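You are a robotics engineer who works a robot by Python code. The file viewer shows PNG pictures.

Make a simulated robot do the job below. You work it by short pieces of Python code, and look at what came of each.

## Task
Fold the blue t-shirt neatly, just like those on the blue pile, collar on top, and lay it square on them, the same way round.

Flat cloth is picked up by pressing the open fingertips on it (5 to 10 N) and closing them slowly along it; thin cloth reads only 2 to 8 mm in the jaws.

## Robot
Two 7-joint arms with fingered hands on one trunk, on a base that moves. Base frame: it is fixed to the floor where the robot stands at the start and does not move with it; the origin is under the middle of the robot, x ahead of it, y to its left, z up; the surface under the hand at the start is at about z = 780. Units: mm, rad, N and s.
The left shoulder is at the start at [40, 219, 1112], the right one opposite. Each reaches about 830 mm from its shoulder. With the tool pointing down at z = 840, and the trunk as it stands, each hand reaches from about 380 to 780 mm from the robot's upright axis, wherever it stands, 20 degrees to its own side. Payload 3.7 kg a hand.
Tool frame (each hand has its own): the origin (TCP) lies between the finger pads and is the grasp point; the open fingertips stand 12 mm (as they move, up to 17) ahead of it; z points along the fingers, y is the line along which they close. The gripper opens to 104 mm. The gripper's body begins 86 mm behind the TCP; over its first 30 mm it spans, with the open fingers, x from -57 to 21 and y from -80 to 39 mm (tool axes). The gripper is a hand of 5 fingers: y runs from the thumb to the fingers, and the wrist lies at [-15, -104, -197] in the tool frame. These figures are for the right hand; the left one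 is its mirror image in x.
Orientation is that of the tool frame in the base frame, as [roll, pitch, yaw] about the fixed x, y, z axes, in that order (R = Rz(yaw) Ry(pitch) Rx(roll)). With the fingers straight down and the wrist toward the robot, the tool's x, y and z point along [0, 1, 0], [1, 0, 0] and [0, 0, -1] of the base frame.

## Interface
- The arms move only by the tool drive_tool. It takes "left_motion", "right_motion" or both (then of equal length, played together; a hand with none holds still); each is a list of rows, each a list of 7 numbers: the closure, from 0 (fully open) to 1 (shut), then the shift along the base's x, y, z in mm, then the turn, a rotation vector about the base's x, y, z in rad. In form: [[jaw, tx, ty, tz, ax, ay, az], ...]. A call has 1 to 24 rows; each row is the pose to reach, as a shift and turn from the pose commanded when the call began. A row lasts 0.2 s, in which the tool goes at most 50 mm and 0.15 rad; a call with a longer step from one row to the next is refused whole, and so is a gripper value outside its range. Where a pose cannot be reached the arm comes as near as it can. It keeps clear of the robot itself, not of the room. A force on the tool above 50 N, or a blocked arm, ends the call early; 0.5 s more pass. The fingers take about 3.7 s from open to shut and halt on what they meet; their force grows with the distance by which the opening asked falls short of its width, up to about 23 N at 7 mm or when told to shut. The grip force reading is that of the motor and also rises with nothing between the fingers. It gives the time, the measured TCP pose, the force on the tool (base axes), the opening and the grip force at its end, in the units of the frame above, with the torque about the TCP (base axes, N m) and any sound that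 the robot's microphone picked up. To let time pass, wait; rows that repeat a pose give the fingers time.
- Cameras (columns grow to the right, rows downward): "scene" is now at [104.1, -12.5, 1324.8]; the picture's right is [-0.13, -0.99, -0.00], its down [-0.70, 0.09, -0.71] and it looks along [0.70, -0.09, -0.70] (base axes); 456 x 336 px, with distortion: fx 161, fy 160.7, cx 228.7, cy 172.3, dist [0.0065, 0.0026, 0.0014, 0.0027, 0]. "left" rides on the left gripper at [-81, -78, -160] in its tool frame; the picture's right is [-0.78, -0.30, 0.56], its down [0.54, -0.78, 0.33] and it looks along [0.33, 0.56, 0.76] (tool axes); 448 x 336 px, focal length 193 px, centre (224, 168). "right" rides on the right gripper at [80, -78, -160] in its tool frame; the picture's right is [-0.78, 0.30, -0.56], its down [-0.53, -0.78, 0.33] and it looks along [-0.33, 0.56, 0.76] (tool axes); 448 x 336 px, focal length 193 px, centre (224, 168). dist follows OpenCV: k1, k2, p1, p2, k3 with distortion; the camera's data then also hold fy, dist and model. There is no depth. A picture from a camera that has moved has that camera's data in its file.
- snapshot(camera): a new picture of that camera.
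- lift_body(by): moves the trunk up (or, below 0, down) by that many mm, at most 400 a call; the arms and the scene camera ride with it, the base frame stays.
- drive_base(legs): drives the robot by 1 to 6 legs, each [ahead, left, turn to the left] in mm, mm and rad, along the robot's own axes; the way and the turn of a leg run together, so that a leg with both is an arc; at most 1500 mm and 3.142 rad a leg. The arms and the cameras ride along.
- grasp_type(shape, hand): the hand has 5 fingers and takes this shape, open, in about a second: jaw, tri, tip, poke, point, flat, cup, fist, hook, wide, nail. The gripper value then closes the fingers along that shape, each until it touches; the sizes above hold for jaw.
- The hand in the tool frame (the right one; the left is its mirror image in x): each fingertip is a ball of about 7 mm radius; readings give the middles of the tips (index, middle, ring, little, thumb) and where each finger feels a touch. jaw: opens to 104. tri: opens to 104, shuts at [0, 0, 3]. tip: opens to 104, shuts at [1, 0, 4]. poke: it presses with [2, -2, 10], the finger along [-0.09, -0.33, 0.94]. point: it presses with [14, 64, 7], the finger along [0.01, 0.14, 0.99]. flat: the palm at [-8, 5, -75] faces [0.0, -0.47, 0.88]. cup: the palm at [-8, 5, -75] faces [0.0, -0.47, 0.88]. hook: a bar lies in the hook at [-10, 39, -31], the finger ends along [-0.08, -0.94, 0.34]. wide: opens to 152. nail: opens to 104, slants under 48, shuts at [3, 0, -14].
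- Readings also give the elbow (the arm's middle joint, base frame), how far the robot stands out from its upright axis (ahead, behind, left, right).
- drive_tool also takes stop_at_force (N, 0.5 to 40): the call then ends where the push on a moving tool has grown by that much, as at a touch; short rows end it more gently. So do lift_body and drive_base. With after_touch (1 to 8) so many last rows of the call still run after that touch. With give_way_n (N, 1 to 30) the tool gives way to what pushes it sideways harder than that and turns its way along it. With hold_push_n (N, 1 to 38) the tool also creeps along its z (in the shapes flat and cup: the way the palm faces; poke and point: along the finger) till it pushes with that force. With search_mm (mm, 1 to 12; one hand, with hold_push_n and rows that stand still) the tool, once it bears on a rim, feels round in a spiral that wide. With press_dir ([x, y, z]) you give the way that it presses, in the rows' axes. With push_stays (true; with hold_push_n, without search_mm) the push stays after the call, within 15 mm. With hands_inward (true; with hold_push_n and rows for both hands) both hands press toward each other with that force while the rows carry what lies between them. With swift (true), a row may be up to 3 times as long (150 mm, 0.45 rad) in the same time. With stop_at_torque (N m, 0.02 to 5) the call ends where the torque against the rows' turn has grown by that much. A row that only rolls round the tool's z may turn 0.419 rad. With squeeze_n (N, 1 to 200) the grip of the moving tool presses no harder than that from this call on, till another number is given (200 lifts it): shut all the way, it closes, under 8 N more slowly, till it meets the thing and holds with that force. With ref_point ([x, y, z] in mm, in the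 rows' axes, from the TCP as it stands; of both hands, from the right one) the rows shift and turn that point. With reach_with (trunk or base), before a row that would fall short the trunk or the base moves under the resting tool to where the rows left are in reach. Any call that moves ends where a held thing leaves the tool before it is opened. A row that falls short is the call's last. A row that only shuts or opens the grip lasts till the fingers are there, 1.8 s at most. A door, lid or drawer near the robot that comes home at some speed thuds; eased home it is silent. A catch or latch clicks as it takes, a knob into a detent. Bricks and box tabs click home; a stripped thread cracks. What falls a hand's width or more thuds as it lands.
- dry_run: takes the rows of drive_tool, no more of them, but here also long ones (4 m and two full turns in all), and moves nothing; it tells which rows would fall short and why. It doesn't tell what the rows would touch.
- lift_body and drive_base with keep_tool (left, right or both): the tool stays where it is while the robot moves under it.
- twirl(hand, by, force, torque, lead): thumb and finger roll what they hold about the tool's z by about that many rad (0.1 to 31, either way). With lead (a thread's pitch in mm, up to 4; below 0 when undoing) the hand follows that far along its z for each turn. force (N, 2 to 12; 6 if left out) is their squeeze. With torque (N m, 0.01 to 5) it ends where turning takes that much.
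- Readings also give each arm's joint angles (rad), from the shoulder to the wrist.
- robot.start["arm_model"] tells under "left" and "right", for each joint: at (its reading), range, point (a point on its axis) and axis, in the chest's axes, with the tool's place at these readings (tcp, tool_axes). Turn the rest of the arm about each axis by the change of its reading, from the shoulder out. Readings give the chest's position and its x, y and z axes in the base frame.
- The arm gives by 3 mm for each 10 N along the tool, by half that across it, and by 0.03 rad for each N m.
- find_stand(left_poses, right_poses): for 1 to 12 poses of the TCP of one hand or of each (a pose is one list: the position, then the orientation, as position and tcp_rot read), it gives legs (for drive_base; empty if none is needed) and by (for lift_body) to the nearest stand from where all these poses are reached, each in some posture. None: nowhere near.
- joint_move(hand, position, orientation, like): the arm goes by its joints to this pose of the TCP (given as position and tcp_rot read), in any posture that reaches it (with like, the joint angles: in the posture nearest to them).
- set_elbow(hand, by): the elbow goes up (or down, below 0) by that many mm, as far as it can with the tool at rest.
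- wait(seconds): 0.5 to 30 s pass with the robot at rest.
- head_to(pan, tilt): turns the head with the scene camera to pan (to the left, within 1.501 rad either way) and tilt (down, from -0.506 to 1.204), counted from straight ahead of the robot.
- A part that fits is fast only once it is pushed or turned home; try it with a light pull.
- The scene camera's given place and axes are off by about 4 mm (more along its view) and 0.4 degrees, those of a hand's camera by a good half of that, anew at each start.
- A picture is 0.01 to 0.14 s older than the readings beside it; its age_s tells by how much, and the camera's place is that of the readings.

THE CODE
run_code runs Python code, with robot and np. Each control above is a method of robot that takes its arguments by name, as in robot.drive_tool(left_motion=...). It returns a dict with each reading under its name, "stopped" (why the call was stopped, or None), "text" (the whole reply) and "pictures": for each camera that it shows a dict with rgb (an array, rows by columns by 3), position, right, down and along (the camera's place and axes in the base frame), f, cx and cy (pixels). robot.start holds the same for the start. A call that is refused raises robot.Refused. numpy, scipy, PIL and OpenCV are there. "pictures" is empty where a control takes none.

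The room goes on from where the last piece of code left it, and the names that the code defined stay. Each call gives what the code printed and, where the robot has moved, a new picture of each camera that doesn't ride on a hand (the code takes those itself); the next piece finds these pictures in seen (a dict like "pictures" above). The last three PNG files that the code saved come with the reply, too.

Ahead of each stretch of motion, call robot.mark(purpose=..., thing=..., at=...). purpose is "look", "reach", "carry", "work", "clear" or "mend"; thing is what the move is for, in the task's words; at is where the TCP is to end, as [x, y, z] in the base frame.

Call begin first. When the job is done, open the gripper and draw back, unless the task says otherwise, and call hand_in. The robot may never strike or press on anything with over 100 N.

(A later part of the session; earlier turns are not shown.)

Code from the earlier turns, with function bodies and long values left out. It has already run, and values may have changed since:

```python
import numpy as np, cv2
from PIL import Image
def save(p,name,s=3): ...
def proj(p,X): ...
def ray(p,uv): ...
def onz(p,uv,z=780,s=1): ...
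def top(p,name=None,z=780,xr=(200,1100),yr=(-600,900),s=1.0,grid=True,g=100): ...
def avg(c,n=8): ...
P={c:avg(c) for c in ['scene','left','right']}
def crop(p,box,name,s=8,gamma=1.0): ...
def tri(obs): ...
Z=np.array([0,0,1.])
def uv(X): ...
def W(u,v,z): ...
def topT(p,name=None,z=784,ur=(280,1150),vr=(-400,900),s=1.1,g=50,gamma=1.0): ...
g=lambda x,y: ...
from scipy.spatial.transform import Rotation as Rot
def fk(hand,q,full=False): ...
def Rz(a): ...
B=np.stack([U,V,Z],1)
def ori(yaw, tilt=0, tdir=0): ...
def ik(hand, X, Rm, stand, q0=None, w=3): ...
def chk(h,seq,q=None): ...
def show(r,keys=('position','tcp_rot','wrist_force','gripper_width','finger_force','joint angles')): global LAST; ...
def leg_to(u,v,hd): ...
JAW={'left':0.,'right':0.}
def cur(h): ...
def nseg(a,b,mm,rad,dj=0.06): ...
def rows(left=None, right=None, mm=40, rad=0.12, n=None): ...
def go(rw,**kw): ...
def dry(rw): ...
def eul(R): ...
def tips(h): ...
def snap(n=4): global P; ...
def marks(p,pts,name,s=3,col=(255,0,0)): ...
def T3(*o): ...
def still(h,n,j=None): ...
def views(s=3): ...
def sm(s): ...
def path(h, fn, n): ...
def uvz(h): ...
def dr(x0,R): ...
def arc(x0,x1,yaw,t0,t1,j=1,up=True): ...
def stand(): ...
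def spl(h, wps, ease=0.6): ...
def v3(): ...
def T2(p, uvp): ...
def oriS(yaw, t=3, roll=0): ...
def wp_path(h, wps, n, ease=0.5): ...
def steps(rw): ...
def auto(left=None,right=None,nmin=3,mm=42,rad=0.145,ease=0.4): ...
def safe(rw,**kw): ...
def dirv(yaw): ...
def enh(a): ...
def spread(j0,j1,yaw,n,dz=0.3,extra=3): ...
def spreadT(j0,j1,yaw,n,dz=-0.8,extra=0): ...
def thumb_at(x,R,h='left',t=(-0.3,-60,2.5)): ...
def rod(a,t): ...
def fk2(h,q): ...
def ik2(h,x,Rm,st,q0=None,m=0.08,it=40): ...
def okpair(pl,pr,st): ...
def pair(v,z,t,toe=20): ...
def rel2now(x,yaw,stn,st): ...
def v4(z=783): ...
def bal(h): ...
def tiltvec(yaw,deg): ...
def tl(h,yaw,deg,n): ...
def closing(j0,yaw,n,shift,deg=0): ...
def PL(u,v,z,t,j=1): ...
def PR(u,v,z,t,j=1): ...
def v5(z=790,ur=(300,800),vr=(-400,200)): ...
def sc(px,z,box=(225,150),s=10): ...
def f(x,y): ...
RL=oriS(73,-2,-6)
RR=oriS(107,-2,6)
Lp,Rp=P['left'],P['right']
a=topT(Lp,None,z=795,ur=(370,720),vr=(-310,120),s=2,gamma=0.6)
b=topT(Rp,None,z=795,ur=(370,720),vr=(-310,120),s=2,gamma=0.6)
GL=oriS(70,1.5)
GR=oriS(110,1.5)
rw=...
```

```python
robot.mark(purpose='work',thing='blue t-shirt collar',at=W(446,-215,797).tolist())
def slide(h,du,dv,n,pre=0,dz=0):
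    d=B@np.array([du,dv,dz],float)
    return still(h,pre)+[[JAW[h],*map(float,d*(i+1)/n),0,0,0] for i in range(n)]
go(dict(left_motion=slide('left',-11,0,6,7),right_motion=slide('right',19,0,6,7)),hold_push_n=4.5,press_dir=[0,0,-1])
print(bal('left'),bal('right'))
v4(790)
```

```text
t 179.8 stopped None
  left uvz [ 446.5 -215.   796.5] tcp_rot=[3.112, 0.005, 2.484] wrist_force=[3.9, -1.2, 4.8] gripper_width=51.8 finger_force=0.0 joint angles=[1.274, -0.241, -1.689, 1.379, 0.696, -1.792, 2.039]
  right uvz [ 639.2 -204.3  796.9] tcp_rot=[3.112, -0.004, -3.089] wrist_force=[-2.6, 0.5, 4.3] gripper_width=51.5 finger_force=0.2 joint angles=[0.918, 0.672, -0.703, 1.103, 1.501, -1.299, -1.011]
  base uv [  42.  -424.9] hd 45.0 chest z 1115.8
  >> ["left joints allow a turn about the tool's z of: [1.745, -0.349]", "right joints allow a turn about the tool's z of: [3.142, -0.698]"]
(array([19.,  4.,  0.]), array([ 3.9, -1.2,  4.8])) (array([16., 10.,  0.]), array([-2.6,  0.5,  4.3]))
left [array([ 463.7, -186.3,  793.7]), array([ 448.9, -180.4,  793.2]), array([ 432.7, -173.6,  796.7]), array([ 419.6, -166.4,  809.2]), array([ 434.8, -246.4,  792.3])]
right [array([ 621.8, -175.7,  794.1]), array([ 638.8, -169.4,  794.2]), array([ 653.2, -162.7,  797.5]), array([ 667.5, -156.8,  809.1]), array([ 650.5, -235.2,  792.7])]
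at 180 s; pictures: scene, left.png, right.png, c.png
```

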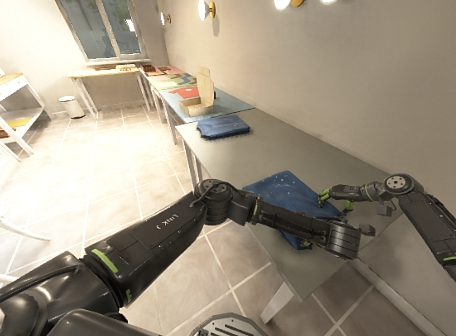

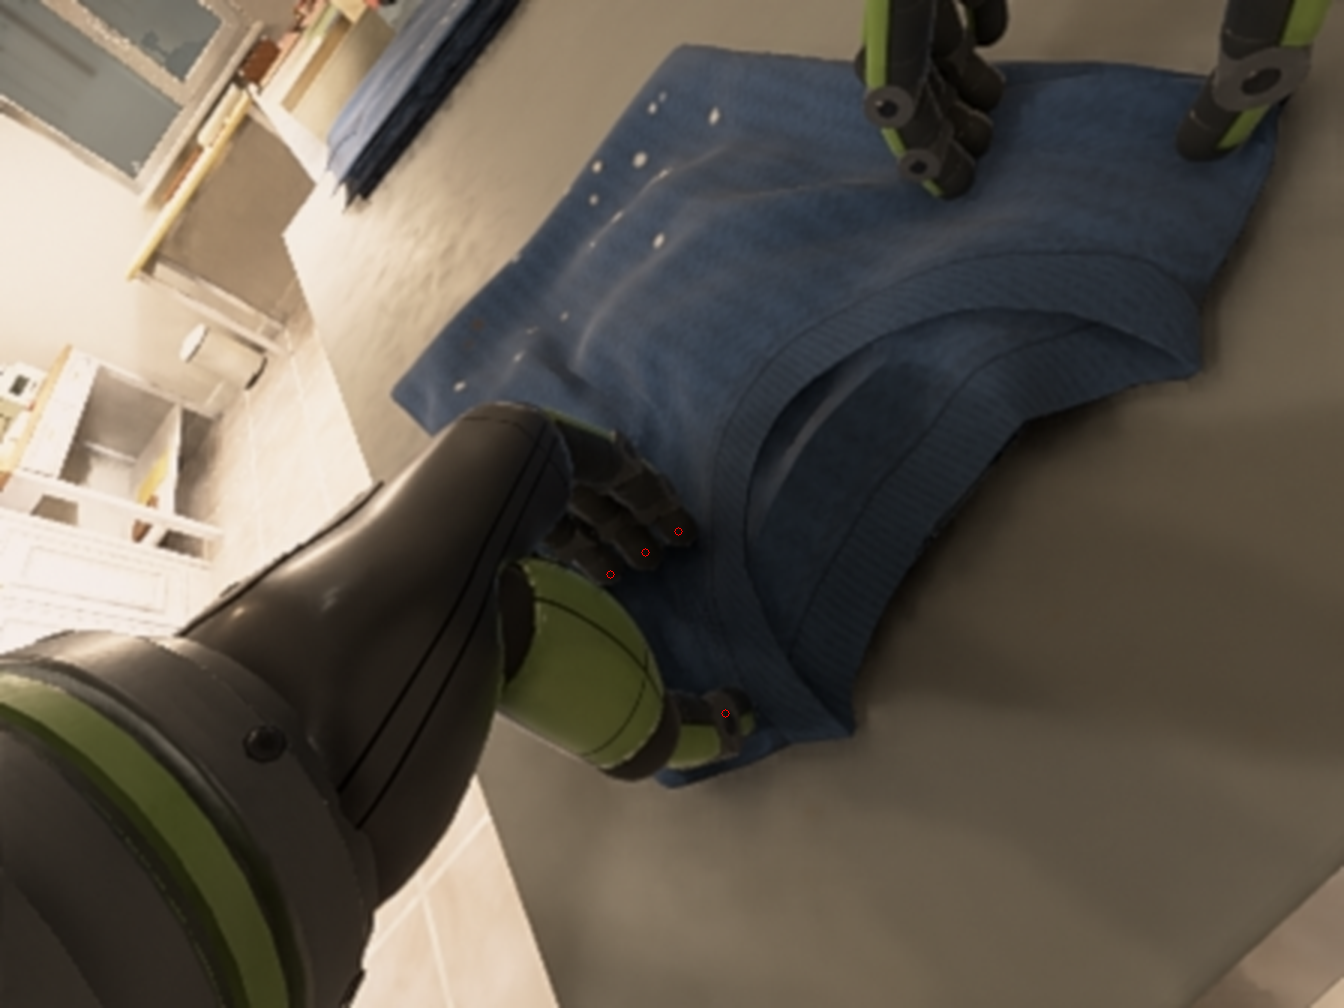

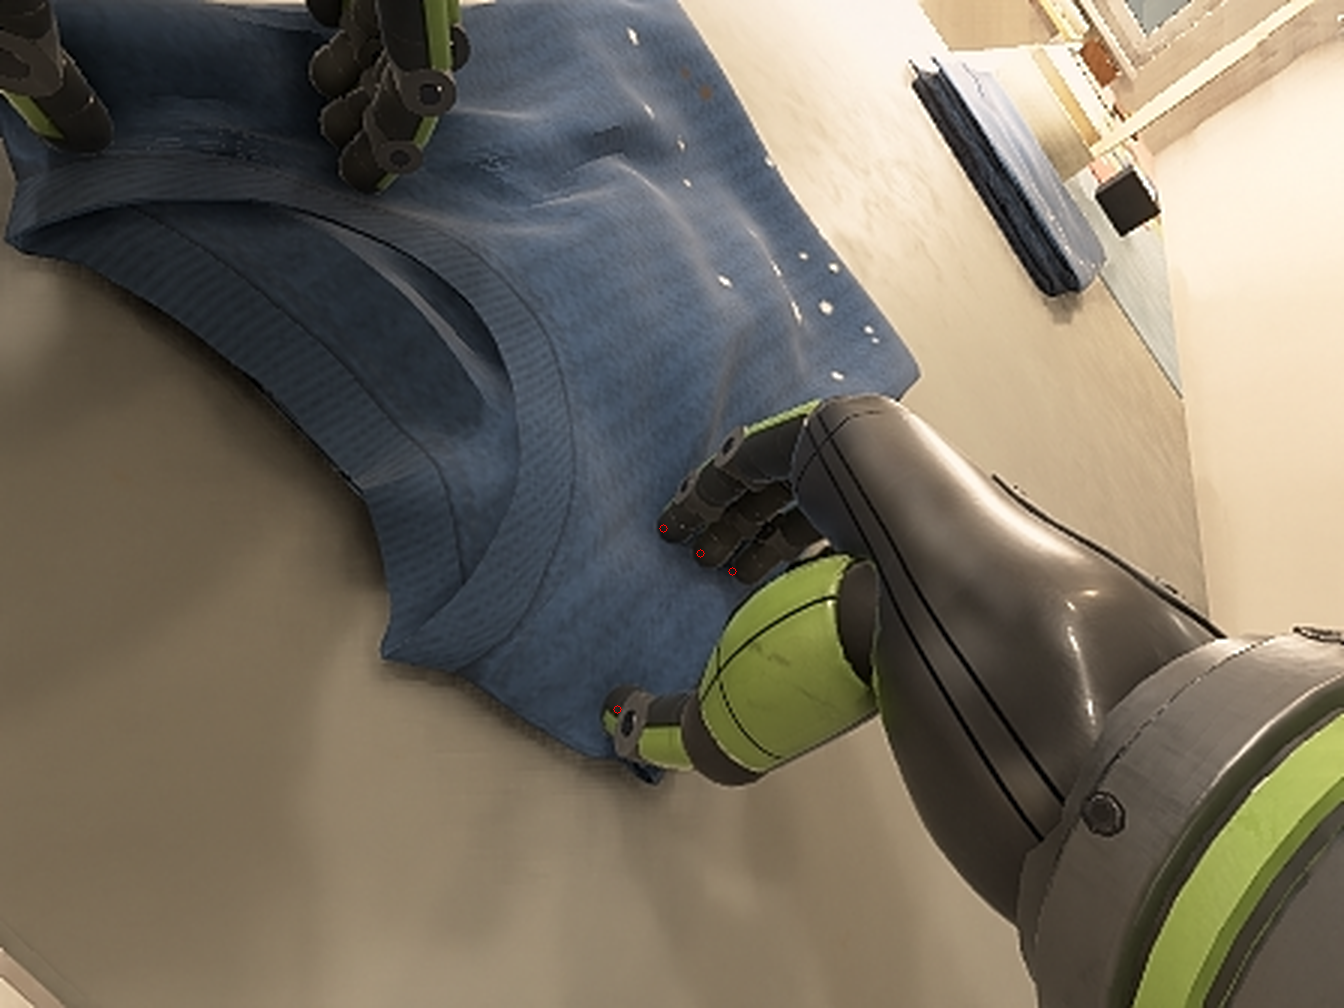

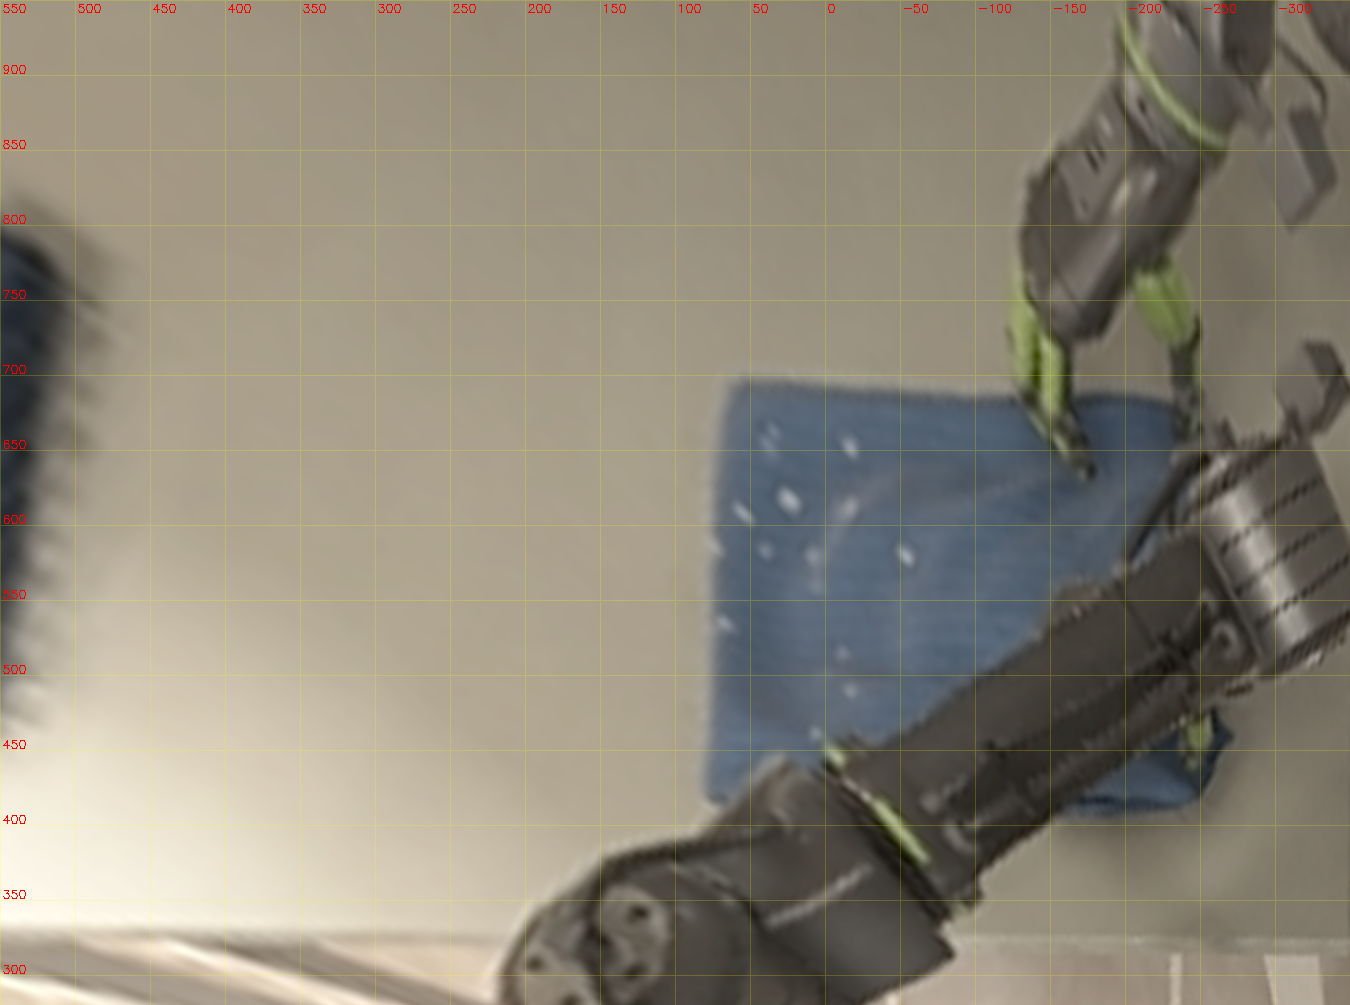

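```python
robot.mark(purpose='reach',thing='blue t-shirt',at=W(452,-196,796).tolist())
go(dict(left_motion=still('left',3)+closing(0.5,70,13,18),right_motion=still('right',3)+closing(0.5,110,13,18)),hold_push_n=9,press_dir=[0,0,-1])
print(bal('left'),bal('right'))
v4(790)
```

```text
t 184.2 stopped None
  left uvz [ 452.5 -199.9  794.4] tcp_rot=[3.112, 0.005, 2.482] wrist_force=[-0.4, -1.6, 10.4] gripper_width=7.4 finger_force=23.0 joint angles=[1.276, -0.22, -1.684, 1.351, 0.688, -1.756, 2.002]
  right uvz [ 635.5 -188.5  794.9] tcp_rot=[3.109, 0.003, -3.091] wrist_force=[-0.3, -2.4, 9.8] gripper_width=13.3 finger_force=23.1 joint angles=[0.935, 0.63, -0.714, 1.068, 1.478, -1.283, -1.007]
  base uv [  42.  -424.9] hd 45.0 chest z 1116.0
  >> ["left joints allow a turn about the tool's z of: [1.745, -0.349]", "right joints allow a turn about the tool's z of: [2.967, -0.524]"]
(array([3., 5., 0.]), array([-0.4, -1.6, 10.4])) (array([6., 9., 0.]), array([-0.3, -2.4,  9.8]))
left [array([ 460.5, -194.2,  791.5]), array([ 447. , -183.6,  792.1]), array([ 429.2, -182.3,  793.4]), array([ 415.5, -175.7,  806.3]), array([ 455.2, -196.9,  796.5])]
right [array([ 625. , -177.4,  791.5]), array([ 640.6, -170.6,  792.9]), array([ 658.4, -167.6,  794.6]), array([ 669.8, -163.3,  807.6]), array([ 635. , -194.2,  794.9])]
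at 185 s; pictures: scene, left.png, right.png, c.png
```

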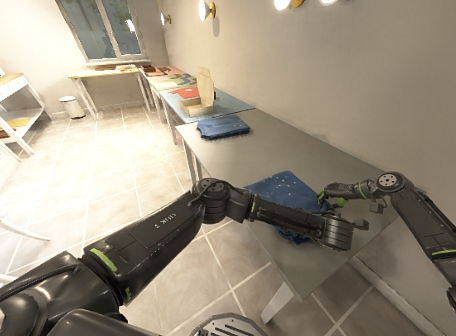

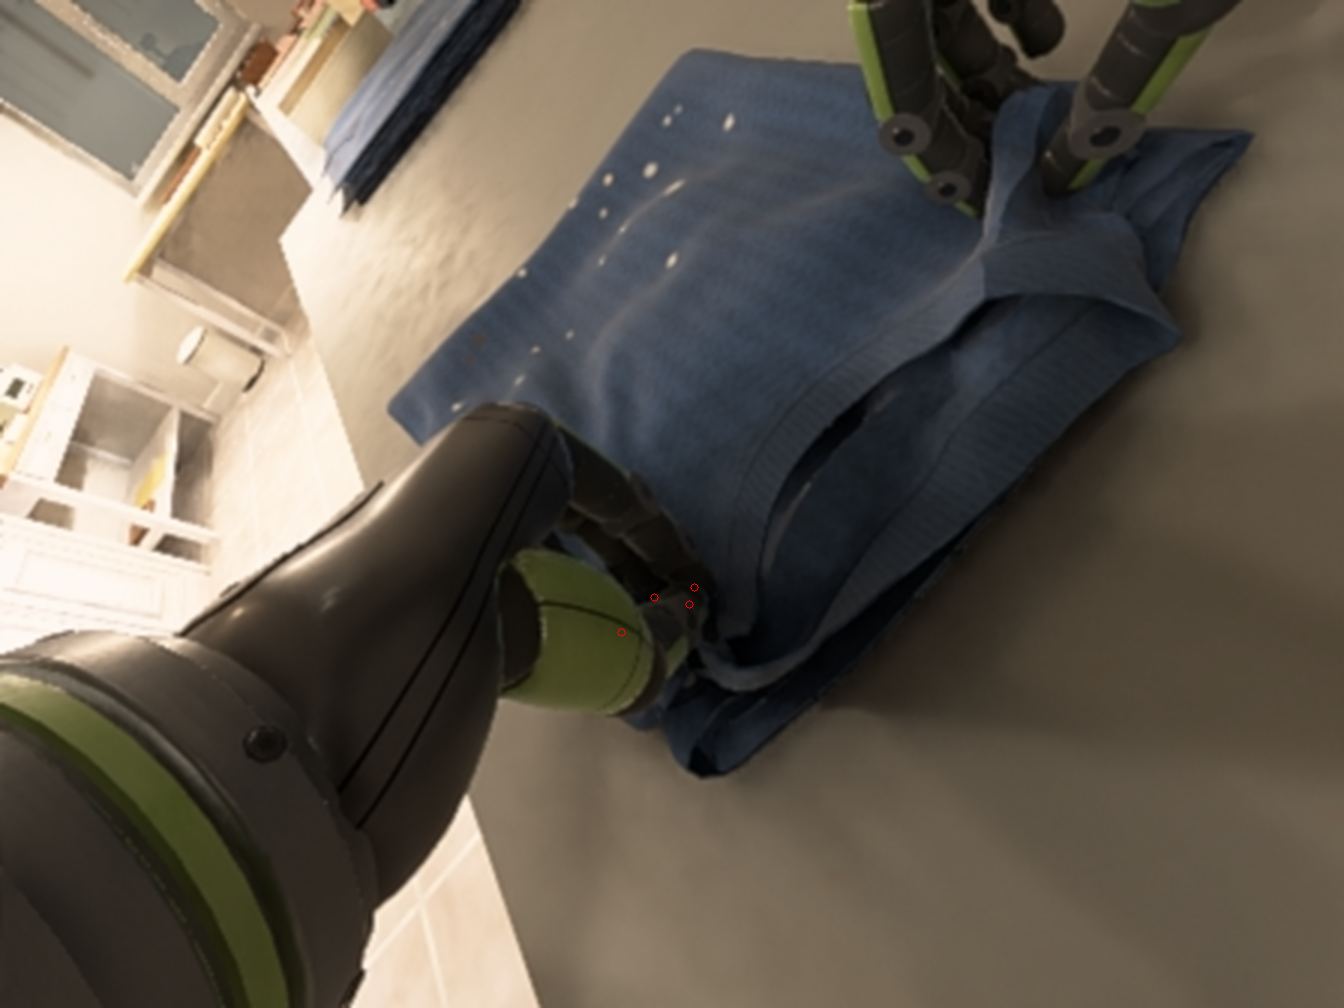

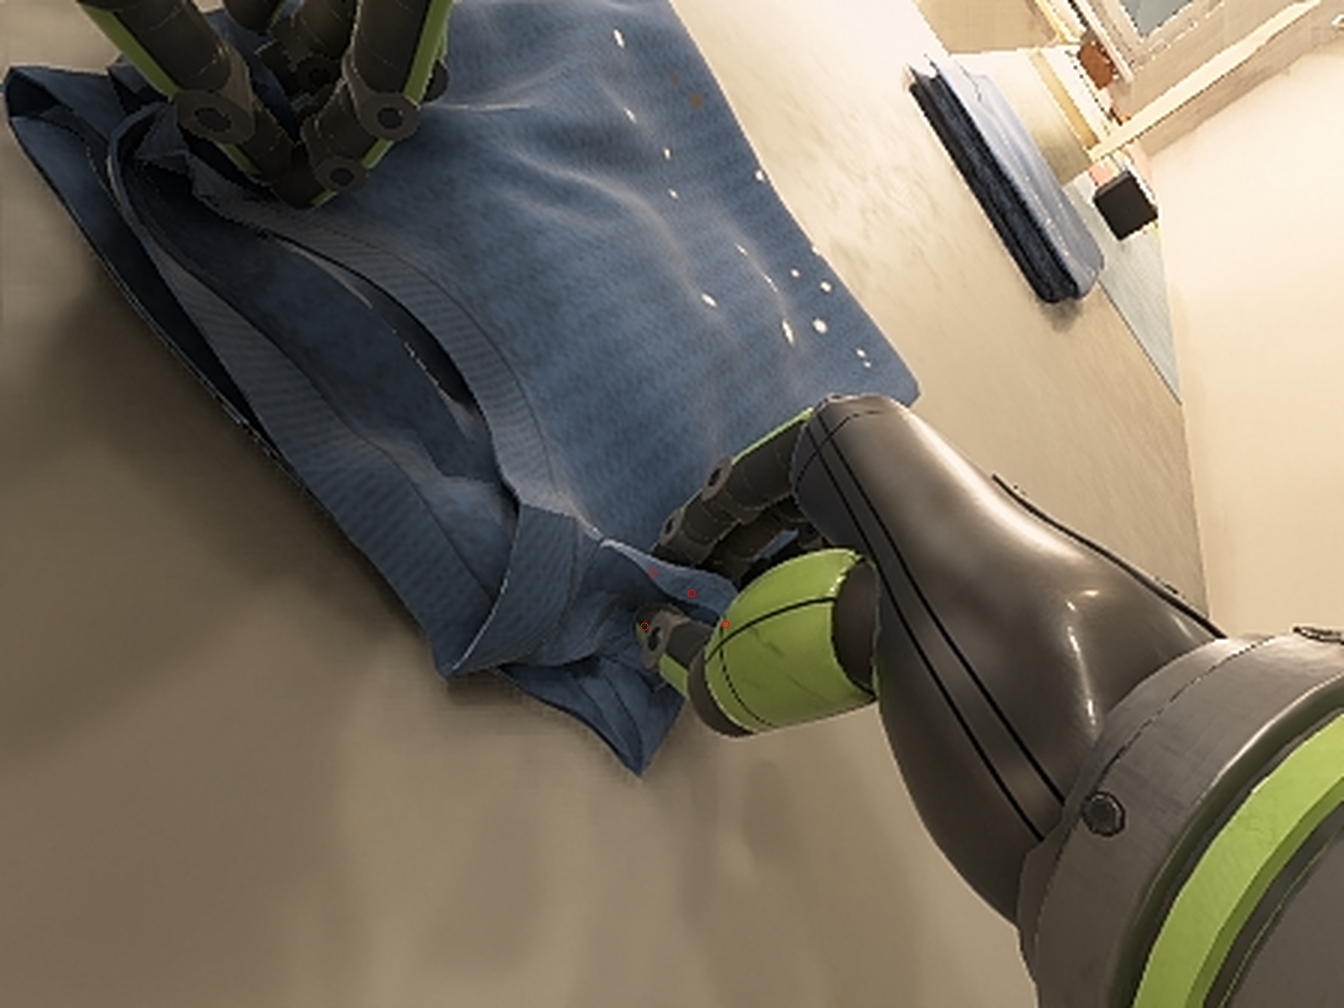

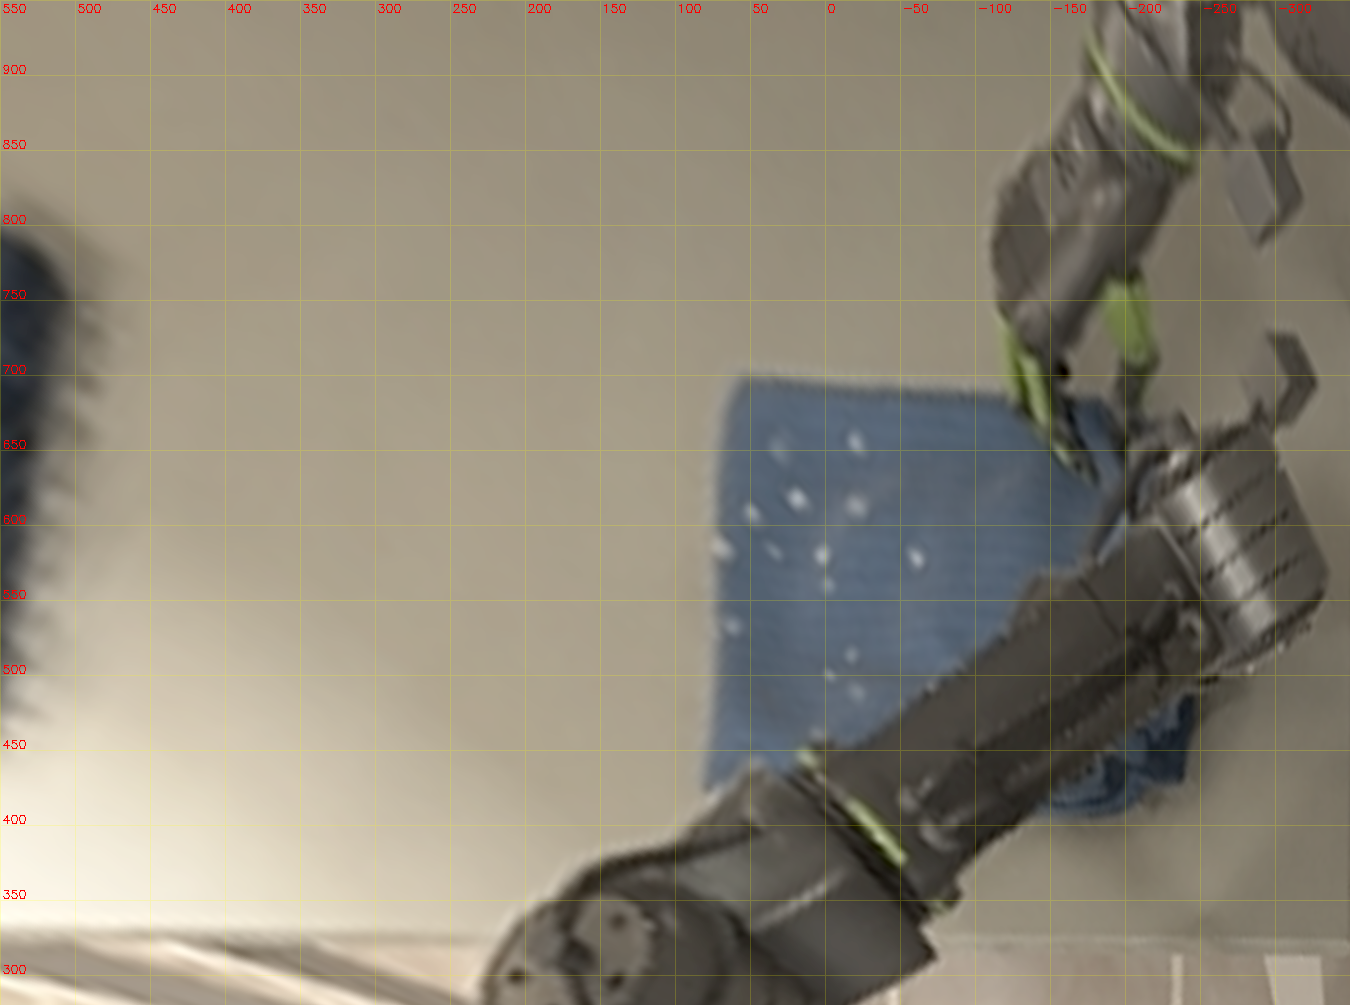

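```python
robot.mark(purpose='carry',thing='blue t-shirt',at=W(452,-196,836).tolist())
rw=auto(left=[(1,(452,-196,836),GL)],right=[(1,(636,-185,836),GR)],nmin=6)
safe(rw)
snap(6)
crop(P['left'],(170,0,448,300),'left.png',s=4,gamma=0.6);crop(P['right'],(0,0,280,300),'right.png',s=4,gamma=0.6)
topT(P['scene'],'c.png',z=790,ur=(300,800),vr=(-400,200),s=2,gamma=0.7);
```

```text
t 186.2 stopped None
  left uvz [ 450.9 -193.5  830.9] tcp_rot=[3.115, 0.0, 2.499] wrist_force=[0.5, -0.1, -0.4] gripper_width=4.6 finger_force=23.6 joint angles=[1.328, -0.204, -1.616, 1.401, 0.726, -1.834, 1.984]
  right uvz [ 635.8 -183.7  830.4] tcp_rot=[3.126, -0.005, -3.089] wrist_force=[-0.4, -0.2, -0.3] gripper_width=9.4 finger_force=23.7 joint angles=[0.997, 0.637, -0.714, 1.107, 1.468, -1.353, -0.934]
  base uv [  42.  -424.9] hd 45.0 chest z 1115.8
  >> ["left joints allow a turn about the tool's z of: [3.142, -0.524]", "right joints allow a turn about the tool's z of: [2.443, -0.698]"]
at 186 s; pictures: scene, left.png, right.png, c.png
```

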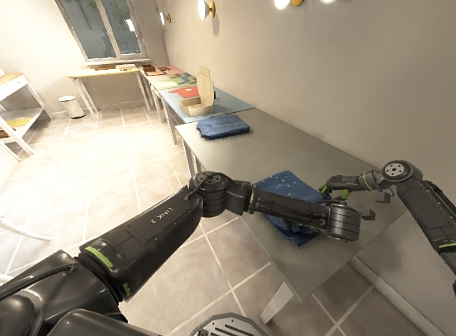

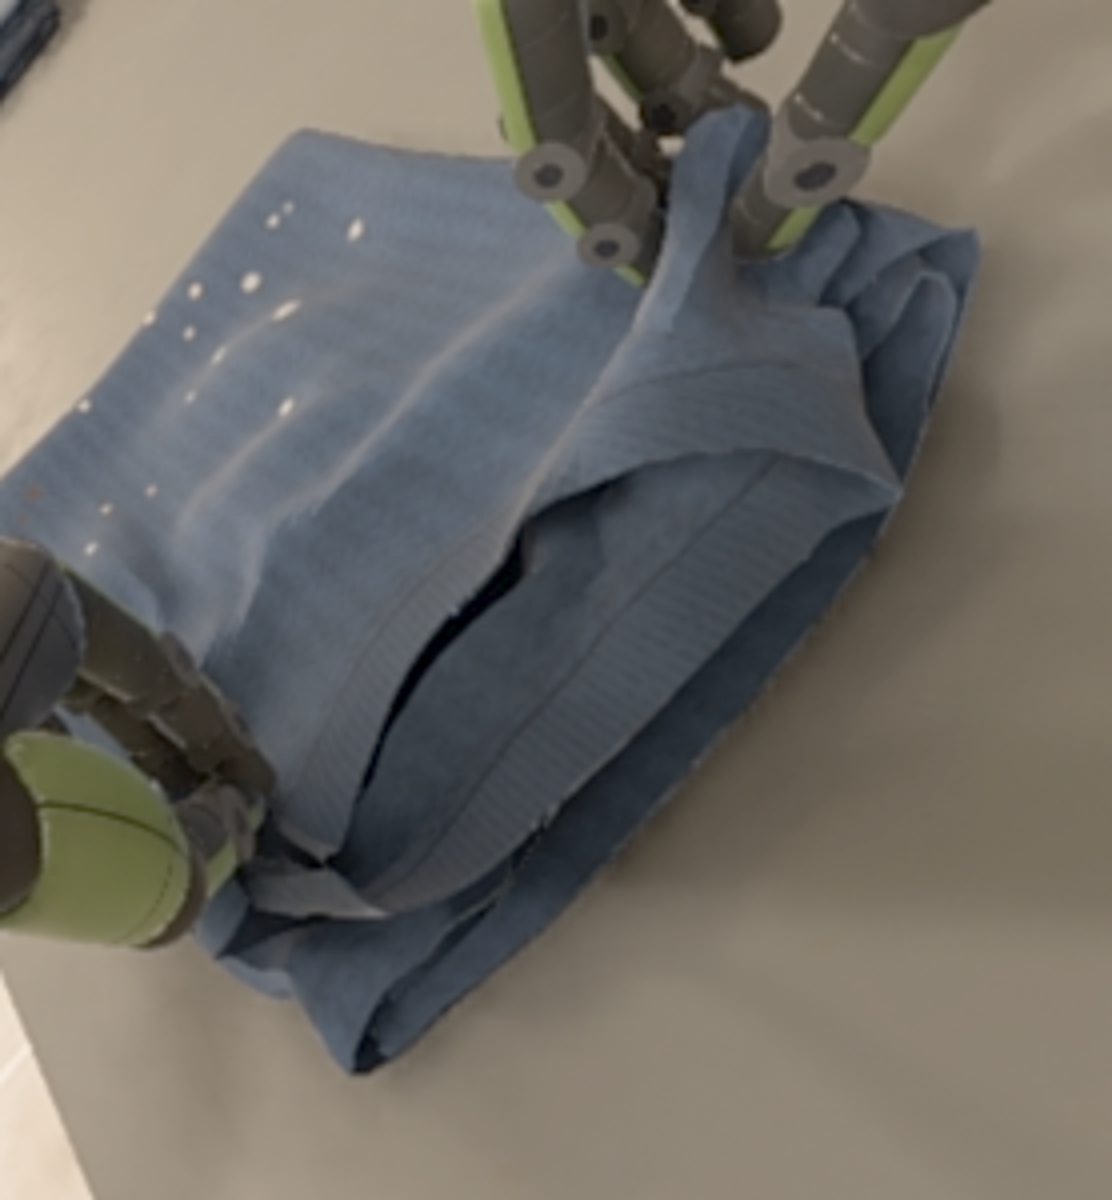

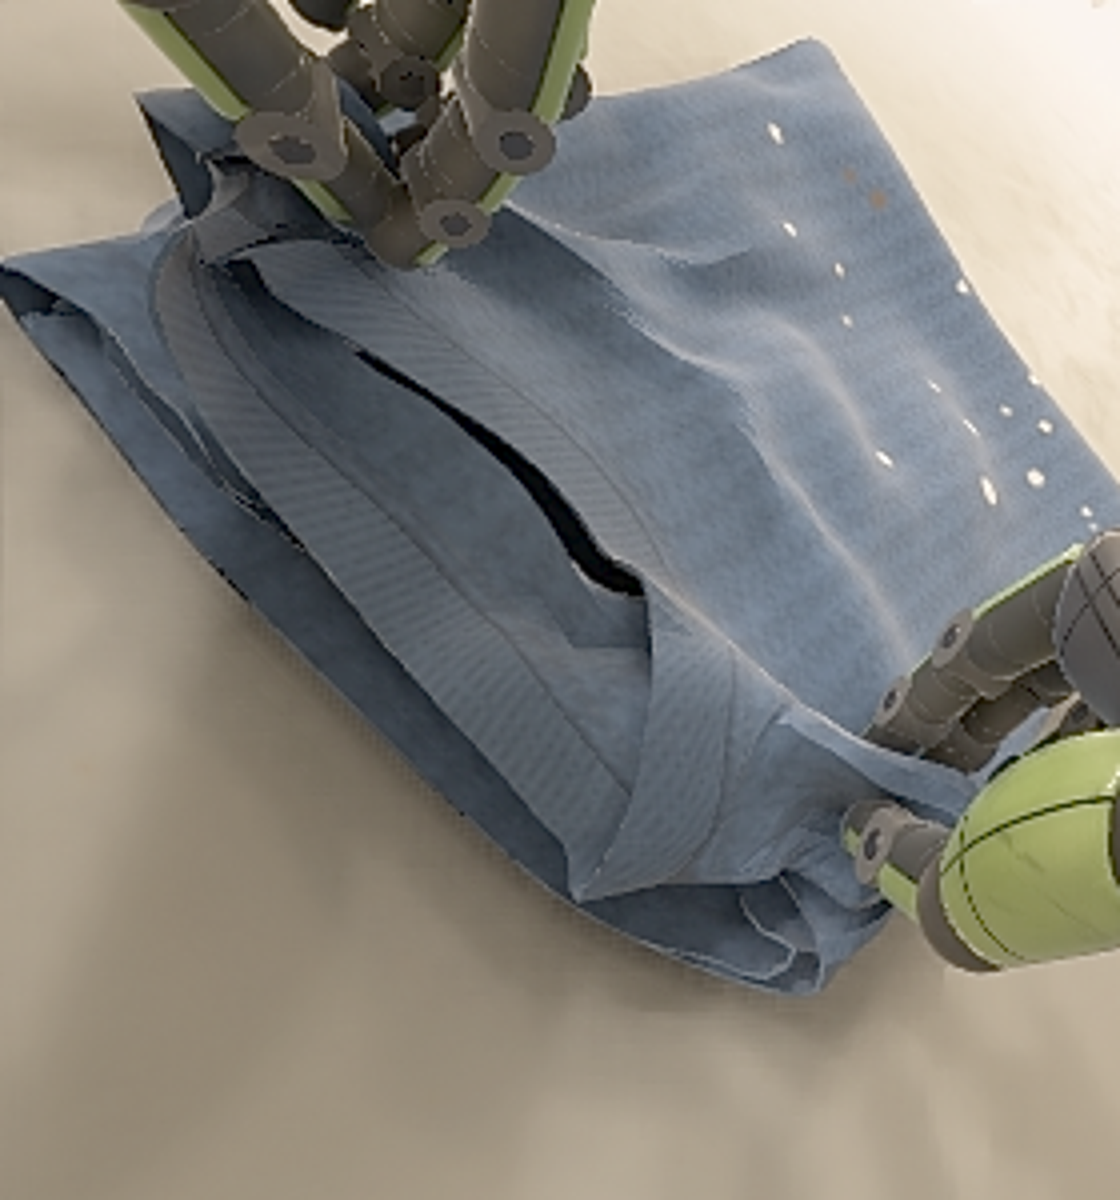

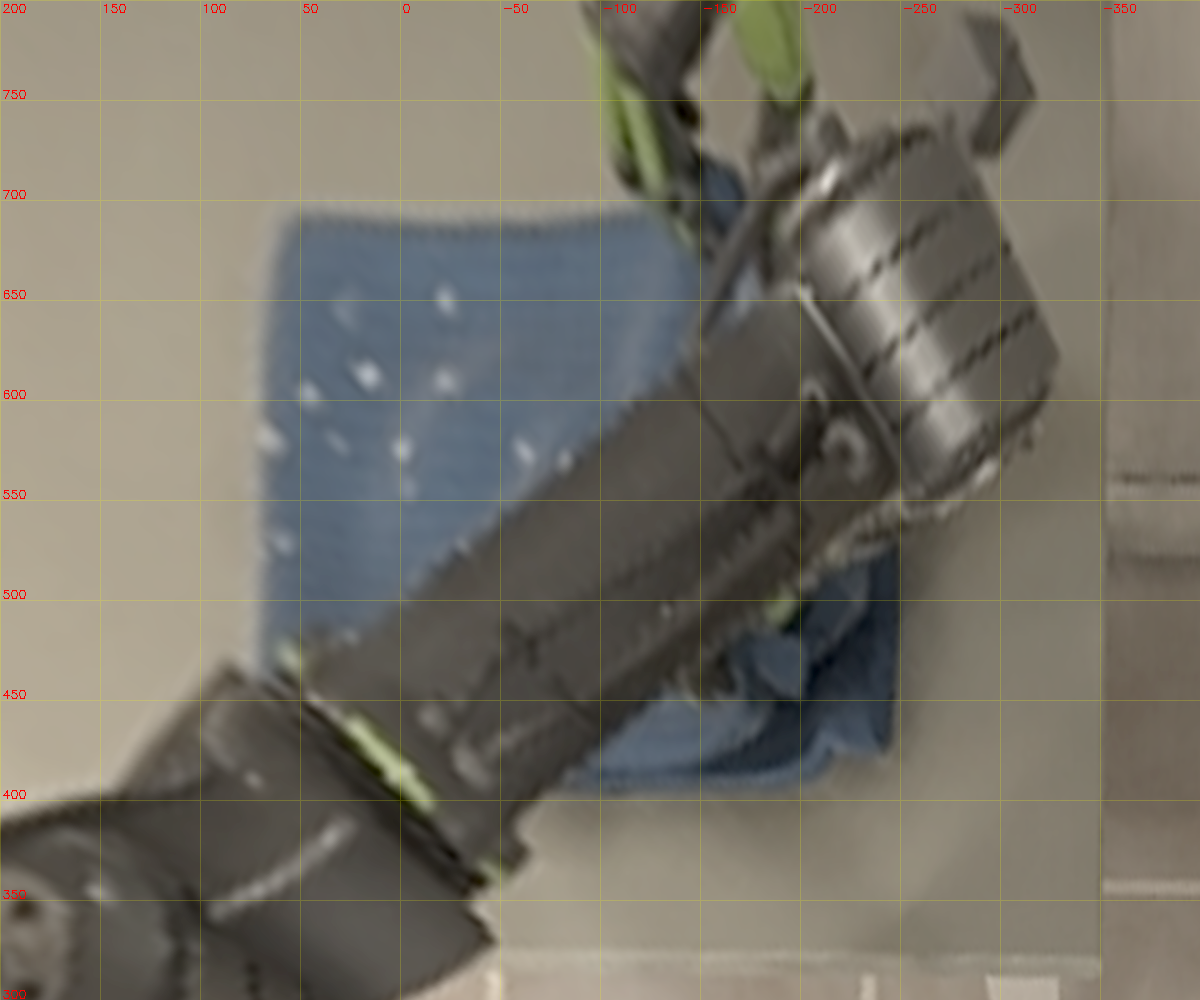

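```python
def gripR(h,t,toe=12,base=90,t0=58):
    # hand that grips an edge: toe-in about the vertical at tilt t0, then pitched about the edge's own axis
    y=base-toe if h=='left' else base+toe
    d=B@dirv(base); ax=np.cross(-Z,d)
    return Rot.from_rotvec(ax*np.radians(t-t0)).as_matrix()@ori(y,t0,y)
def gp(v,z,t): return (((445,v,z),gripR('left',t)),((645,v,z),gripR('right',t)))
import itertools,time
res=[];t0=time.time()
for bu,bv,hd,cz in itertools.product((44,120,200,280),(-640,-700,-760,-820),(30,40,50,60,70),(1116,)):
    st=(bu,bv,hd,cz)
    ok=[okpair(*gp(*p),st) is not None for p in ((-372,785,58),(-420,800,58),(-345,950,45),(-320,1100,40))]
    if ok[0]: print(st,ok)
print(time.time()-t0)
```

```text
(120, -640, 30, 1116) [True, True, True, False]
(120, -640, 40, 1116) [True, True, True, False]
(120, -640, 50, 1116) [True, False, True, False]
(120, -700, 40, 1116) [True, True, True, False]
(120, -700, 50, 1116) [True, True, True, False]
(120, -700, 60, 1116) [True, False, True, False]
(120, -760, 40, 1116) [True, True, True, True]
(120, -760, 50, 1116) [True, True, True, True]
(120, -760, 60, 1116) [True, True, True, True]
(120, -820, 50, 1116) [True, True, True, True]
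(120, -820, 60, 1116) [True, True, True, True]
(120, -820, 70, 1116) [True, False, True, True]
(200, -640, 30, 1116) [True, True, True, True]
(200, -640, 40, 1116) [True, True, True, True]
(200, -640, 50, 1116) [True, True, True, True]
(200, -640, 60, 1116) [True, True, True, True]
(200, -640, 70, 1116) [True, False, True, True]
(200, -700, 30, 1116) [True, True, True, True]
(200, -700, 40, 1116) [True, True, True, True]
(200, -700, 50, 1116) [True, True, True, False]
(200, -700, 60, 1116) [True, True, True, False]
(200, -700, 70, 1116) [True, True, True, False]
(200, -760, 30, 1116) [True, True, True, True]
(200, -760, 40, 1116) [True, True, True, True]
(200, -760, 50, 1116) [True, True, True, True]
(200, -760, 60, 1116) [True, True, True, True]
(200, -760, 70, 1116) [True, True, True, True]
(200, -820, 40, 1116) [True, True, True, True]
(200, -820, 50, 1116) [True, True, True, True]
(200, -820, 60, 1116) [True, True, True, True]
(200, -820, 70, 1116) [True, True, True, True]
(280, -640, 30, 1116) [True, True, False, False]
(280, -640, 40, 1116) [True, True, True, False]
(280, -640, 50, 1116) [True, True, True, True]
(280, -640, 60, 1116) [True, True, True, True]
(280, -640, 70, 1116) [True, True, True, True]
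(280, -700, 30, 1116) [True, True, False, False]
(280, -700, 40, 1116) [True, True, False, False]
(280, -700, 50, 1116) [True, True, True, True]
(280, -700, 60, 1116) [True, True, True, True]
(280, -700, 70, 1116) [True, True, True, True]
(280, -760, 30, 1116) [True, True, False, False]
(280, -760, 40, 1116) [True, True, False, False]
(280, -760, 50, 1116) [True, True, True, True]
(280, -760, 60, 1116) [True, True, True, True]
(280, -760, 70, 1116) [True, True, True, True]
(280, -820, 30, 1116) [True, True, False, False]
(280, -820, 40, 1116) [True, True, True, True]
(280, -820, 50, 1116) [True, True, True, True]
(280, -820, 60, 1116) [True, True, True, True]
(280, -820, 70, 1116) [True, True, True, True]
3.229461669921875
at 186 s; pictures: none, as the robot has not moved
```

```python
robot.mark(purpose='mend',thing='blue t-shirt',at=W(443,-224,797).tolist())
rw=auto(left=[(1,(452,-198,801),GL)],right=[(1,(635,-187,801),GR)],nmin=5)
safe(rw)
go(dict(left_motion=still('left',4)+spreadT(1,0.5,70,12,dz=0,extra=-2),right_motion=still('right',4)+spreadT(1,0.5,110,12,dz=0,extra=-2)),hold_push_n=6,press_dir=[0,0,-1])
print(bal('left'),bal('right'))
v4(790)
```

```text
t 188.0 stopped None
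  left uvz [ 452.6 -198.4  801.6] tcp_rot=[3.114, -0.002, 2.491] wrist_force=[0.5, 0.2, 1.5] gripper_width=4.6 finger_force=23.2 joint angles=[1.29, -0.222, -1.672, 1.358, 0.702, -1.778, 2.0]
  right uvz [ 635.1 -187.3  801.9] tcp_rot=[3.112, 0.005, -3.098] wrist_force=[0.1, -0.6, 2.2] gripper_width=9.4 finger_force=23.1 joint angles=[0.935, 0.639, -0.702, 1.103, 1.464, -1.292, -0.976]
  base uv [  42.  -424.9] hd 45.0 chest z 1115.9
  >> ["left joints allow a turn about the tool's z of: [3.142, -0.349]", "right joints allow a turn about the tool's z of: [2.967, -0.698]"]
t 191.7 stopped None
  left uvz [ 444.  -219.5  795.4] tcp_rot=[3.112, 0.0, 2.492] wrist_force=[1.7, 2.1, 7.0] gripper_width=54.5 finger_force=1.0 joint angles=[1.258, -0.251, -1.681, 1.375, 0.686, -1.813, 2.042]
  right uvz [ 643.  -208.8  794.6] tcp_rot=[3.105, 0.007, -3.098] wrist_force=[-0.4, 0.3, 5.7] gripper_width=52.9 finger_force=0.0 joint angles=[0.897, 0.679, -0.675, 1.11, 1.492, -1.292, -1.021]
  base uv [  42.  -424.9] hd 45.0 chest z 1115.7
  >> ["left joints allow a turn about the tool's z of: [1.745, -0.349]", "right joints allow a turn about the tool's z of: [3.142, -0.698]"]
(array([ 7., -7., -0.]), array([1.7, 2.1, 7. ])) (array([ 5., 41.,  1.]), array([-0.4,  0.3,  5.7]))
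left [array([ 461.2, -187.9,  791.9]), array([ 445.5, -182.2,  793.4]), array([ 429.5, -179. ,  796.4]), array([ 415.2, -172.6,  808.4]), array([ 431.5, -250.3,  792.1])]
right [array([ 626.8, -179.8,  791.1]), array([ 641.8, -173.5,  792.3]), array([ 657.7, -167.1,  796.7]), array([ 672. , -161.6,  808. ]), array([ 654.4, -240.3,  790.2])]
at 192 s; pictures: scene, left.png, right.png, c.png
```

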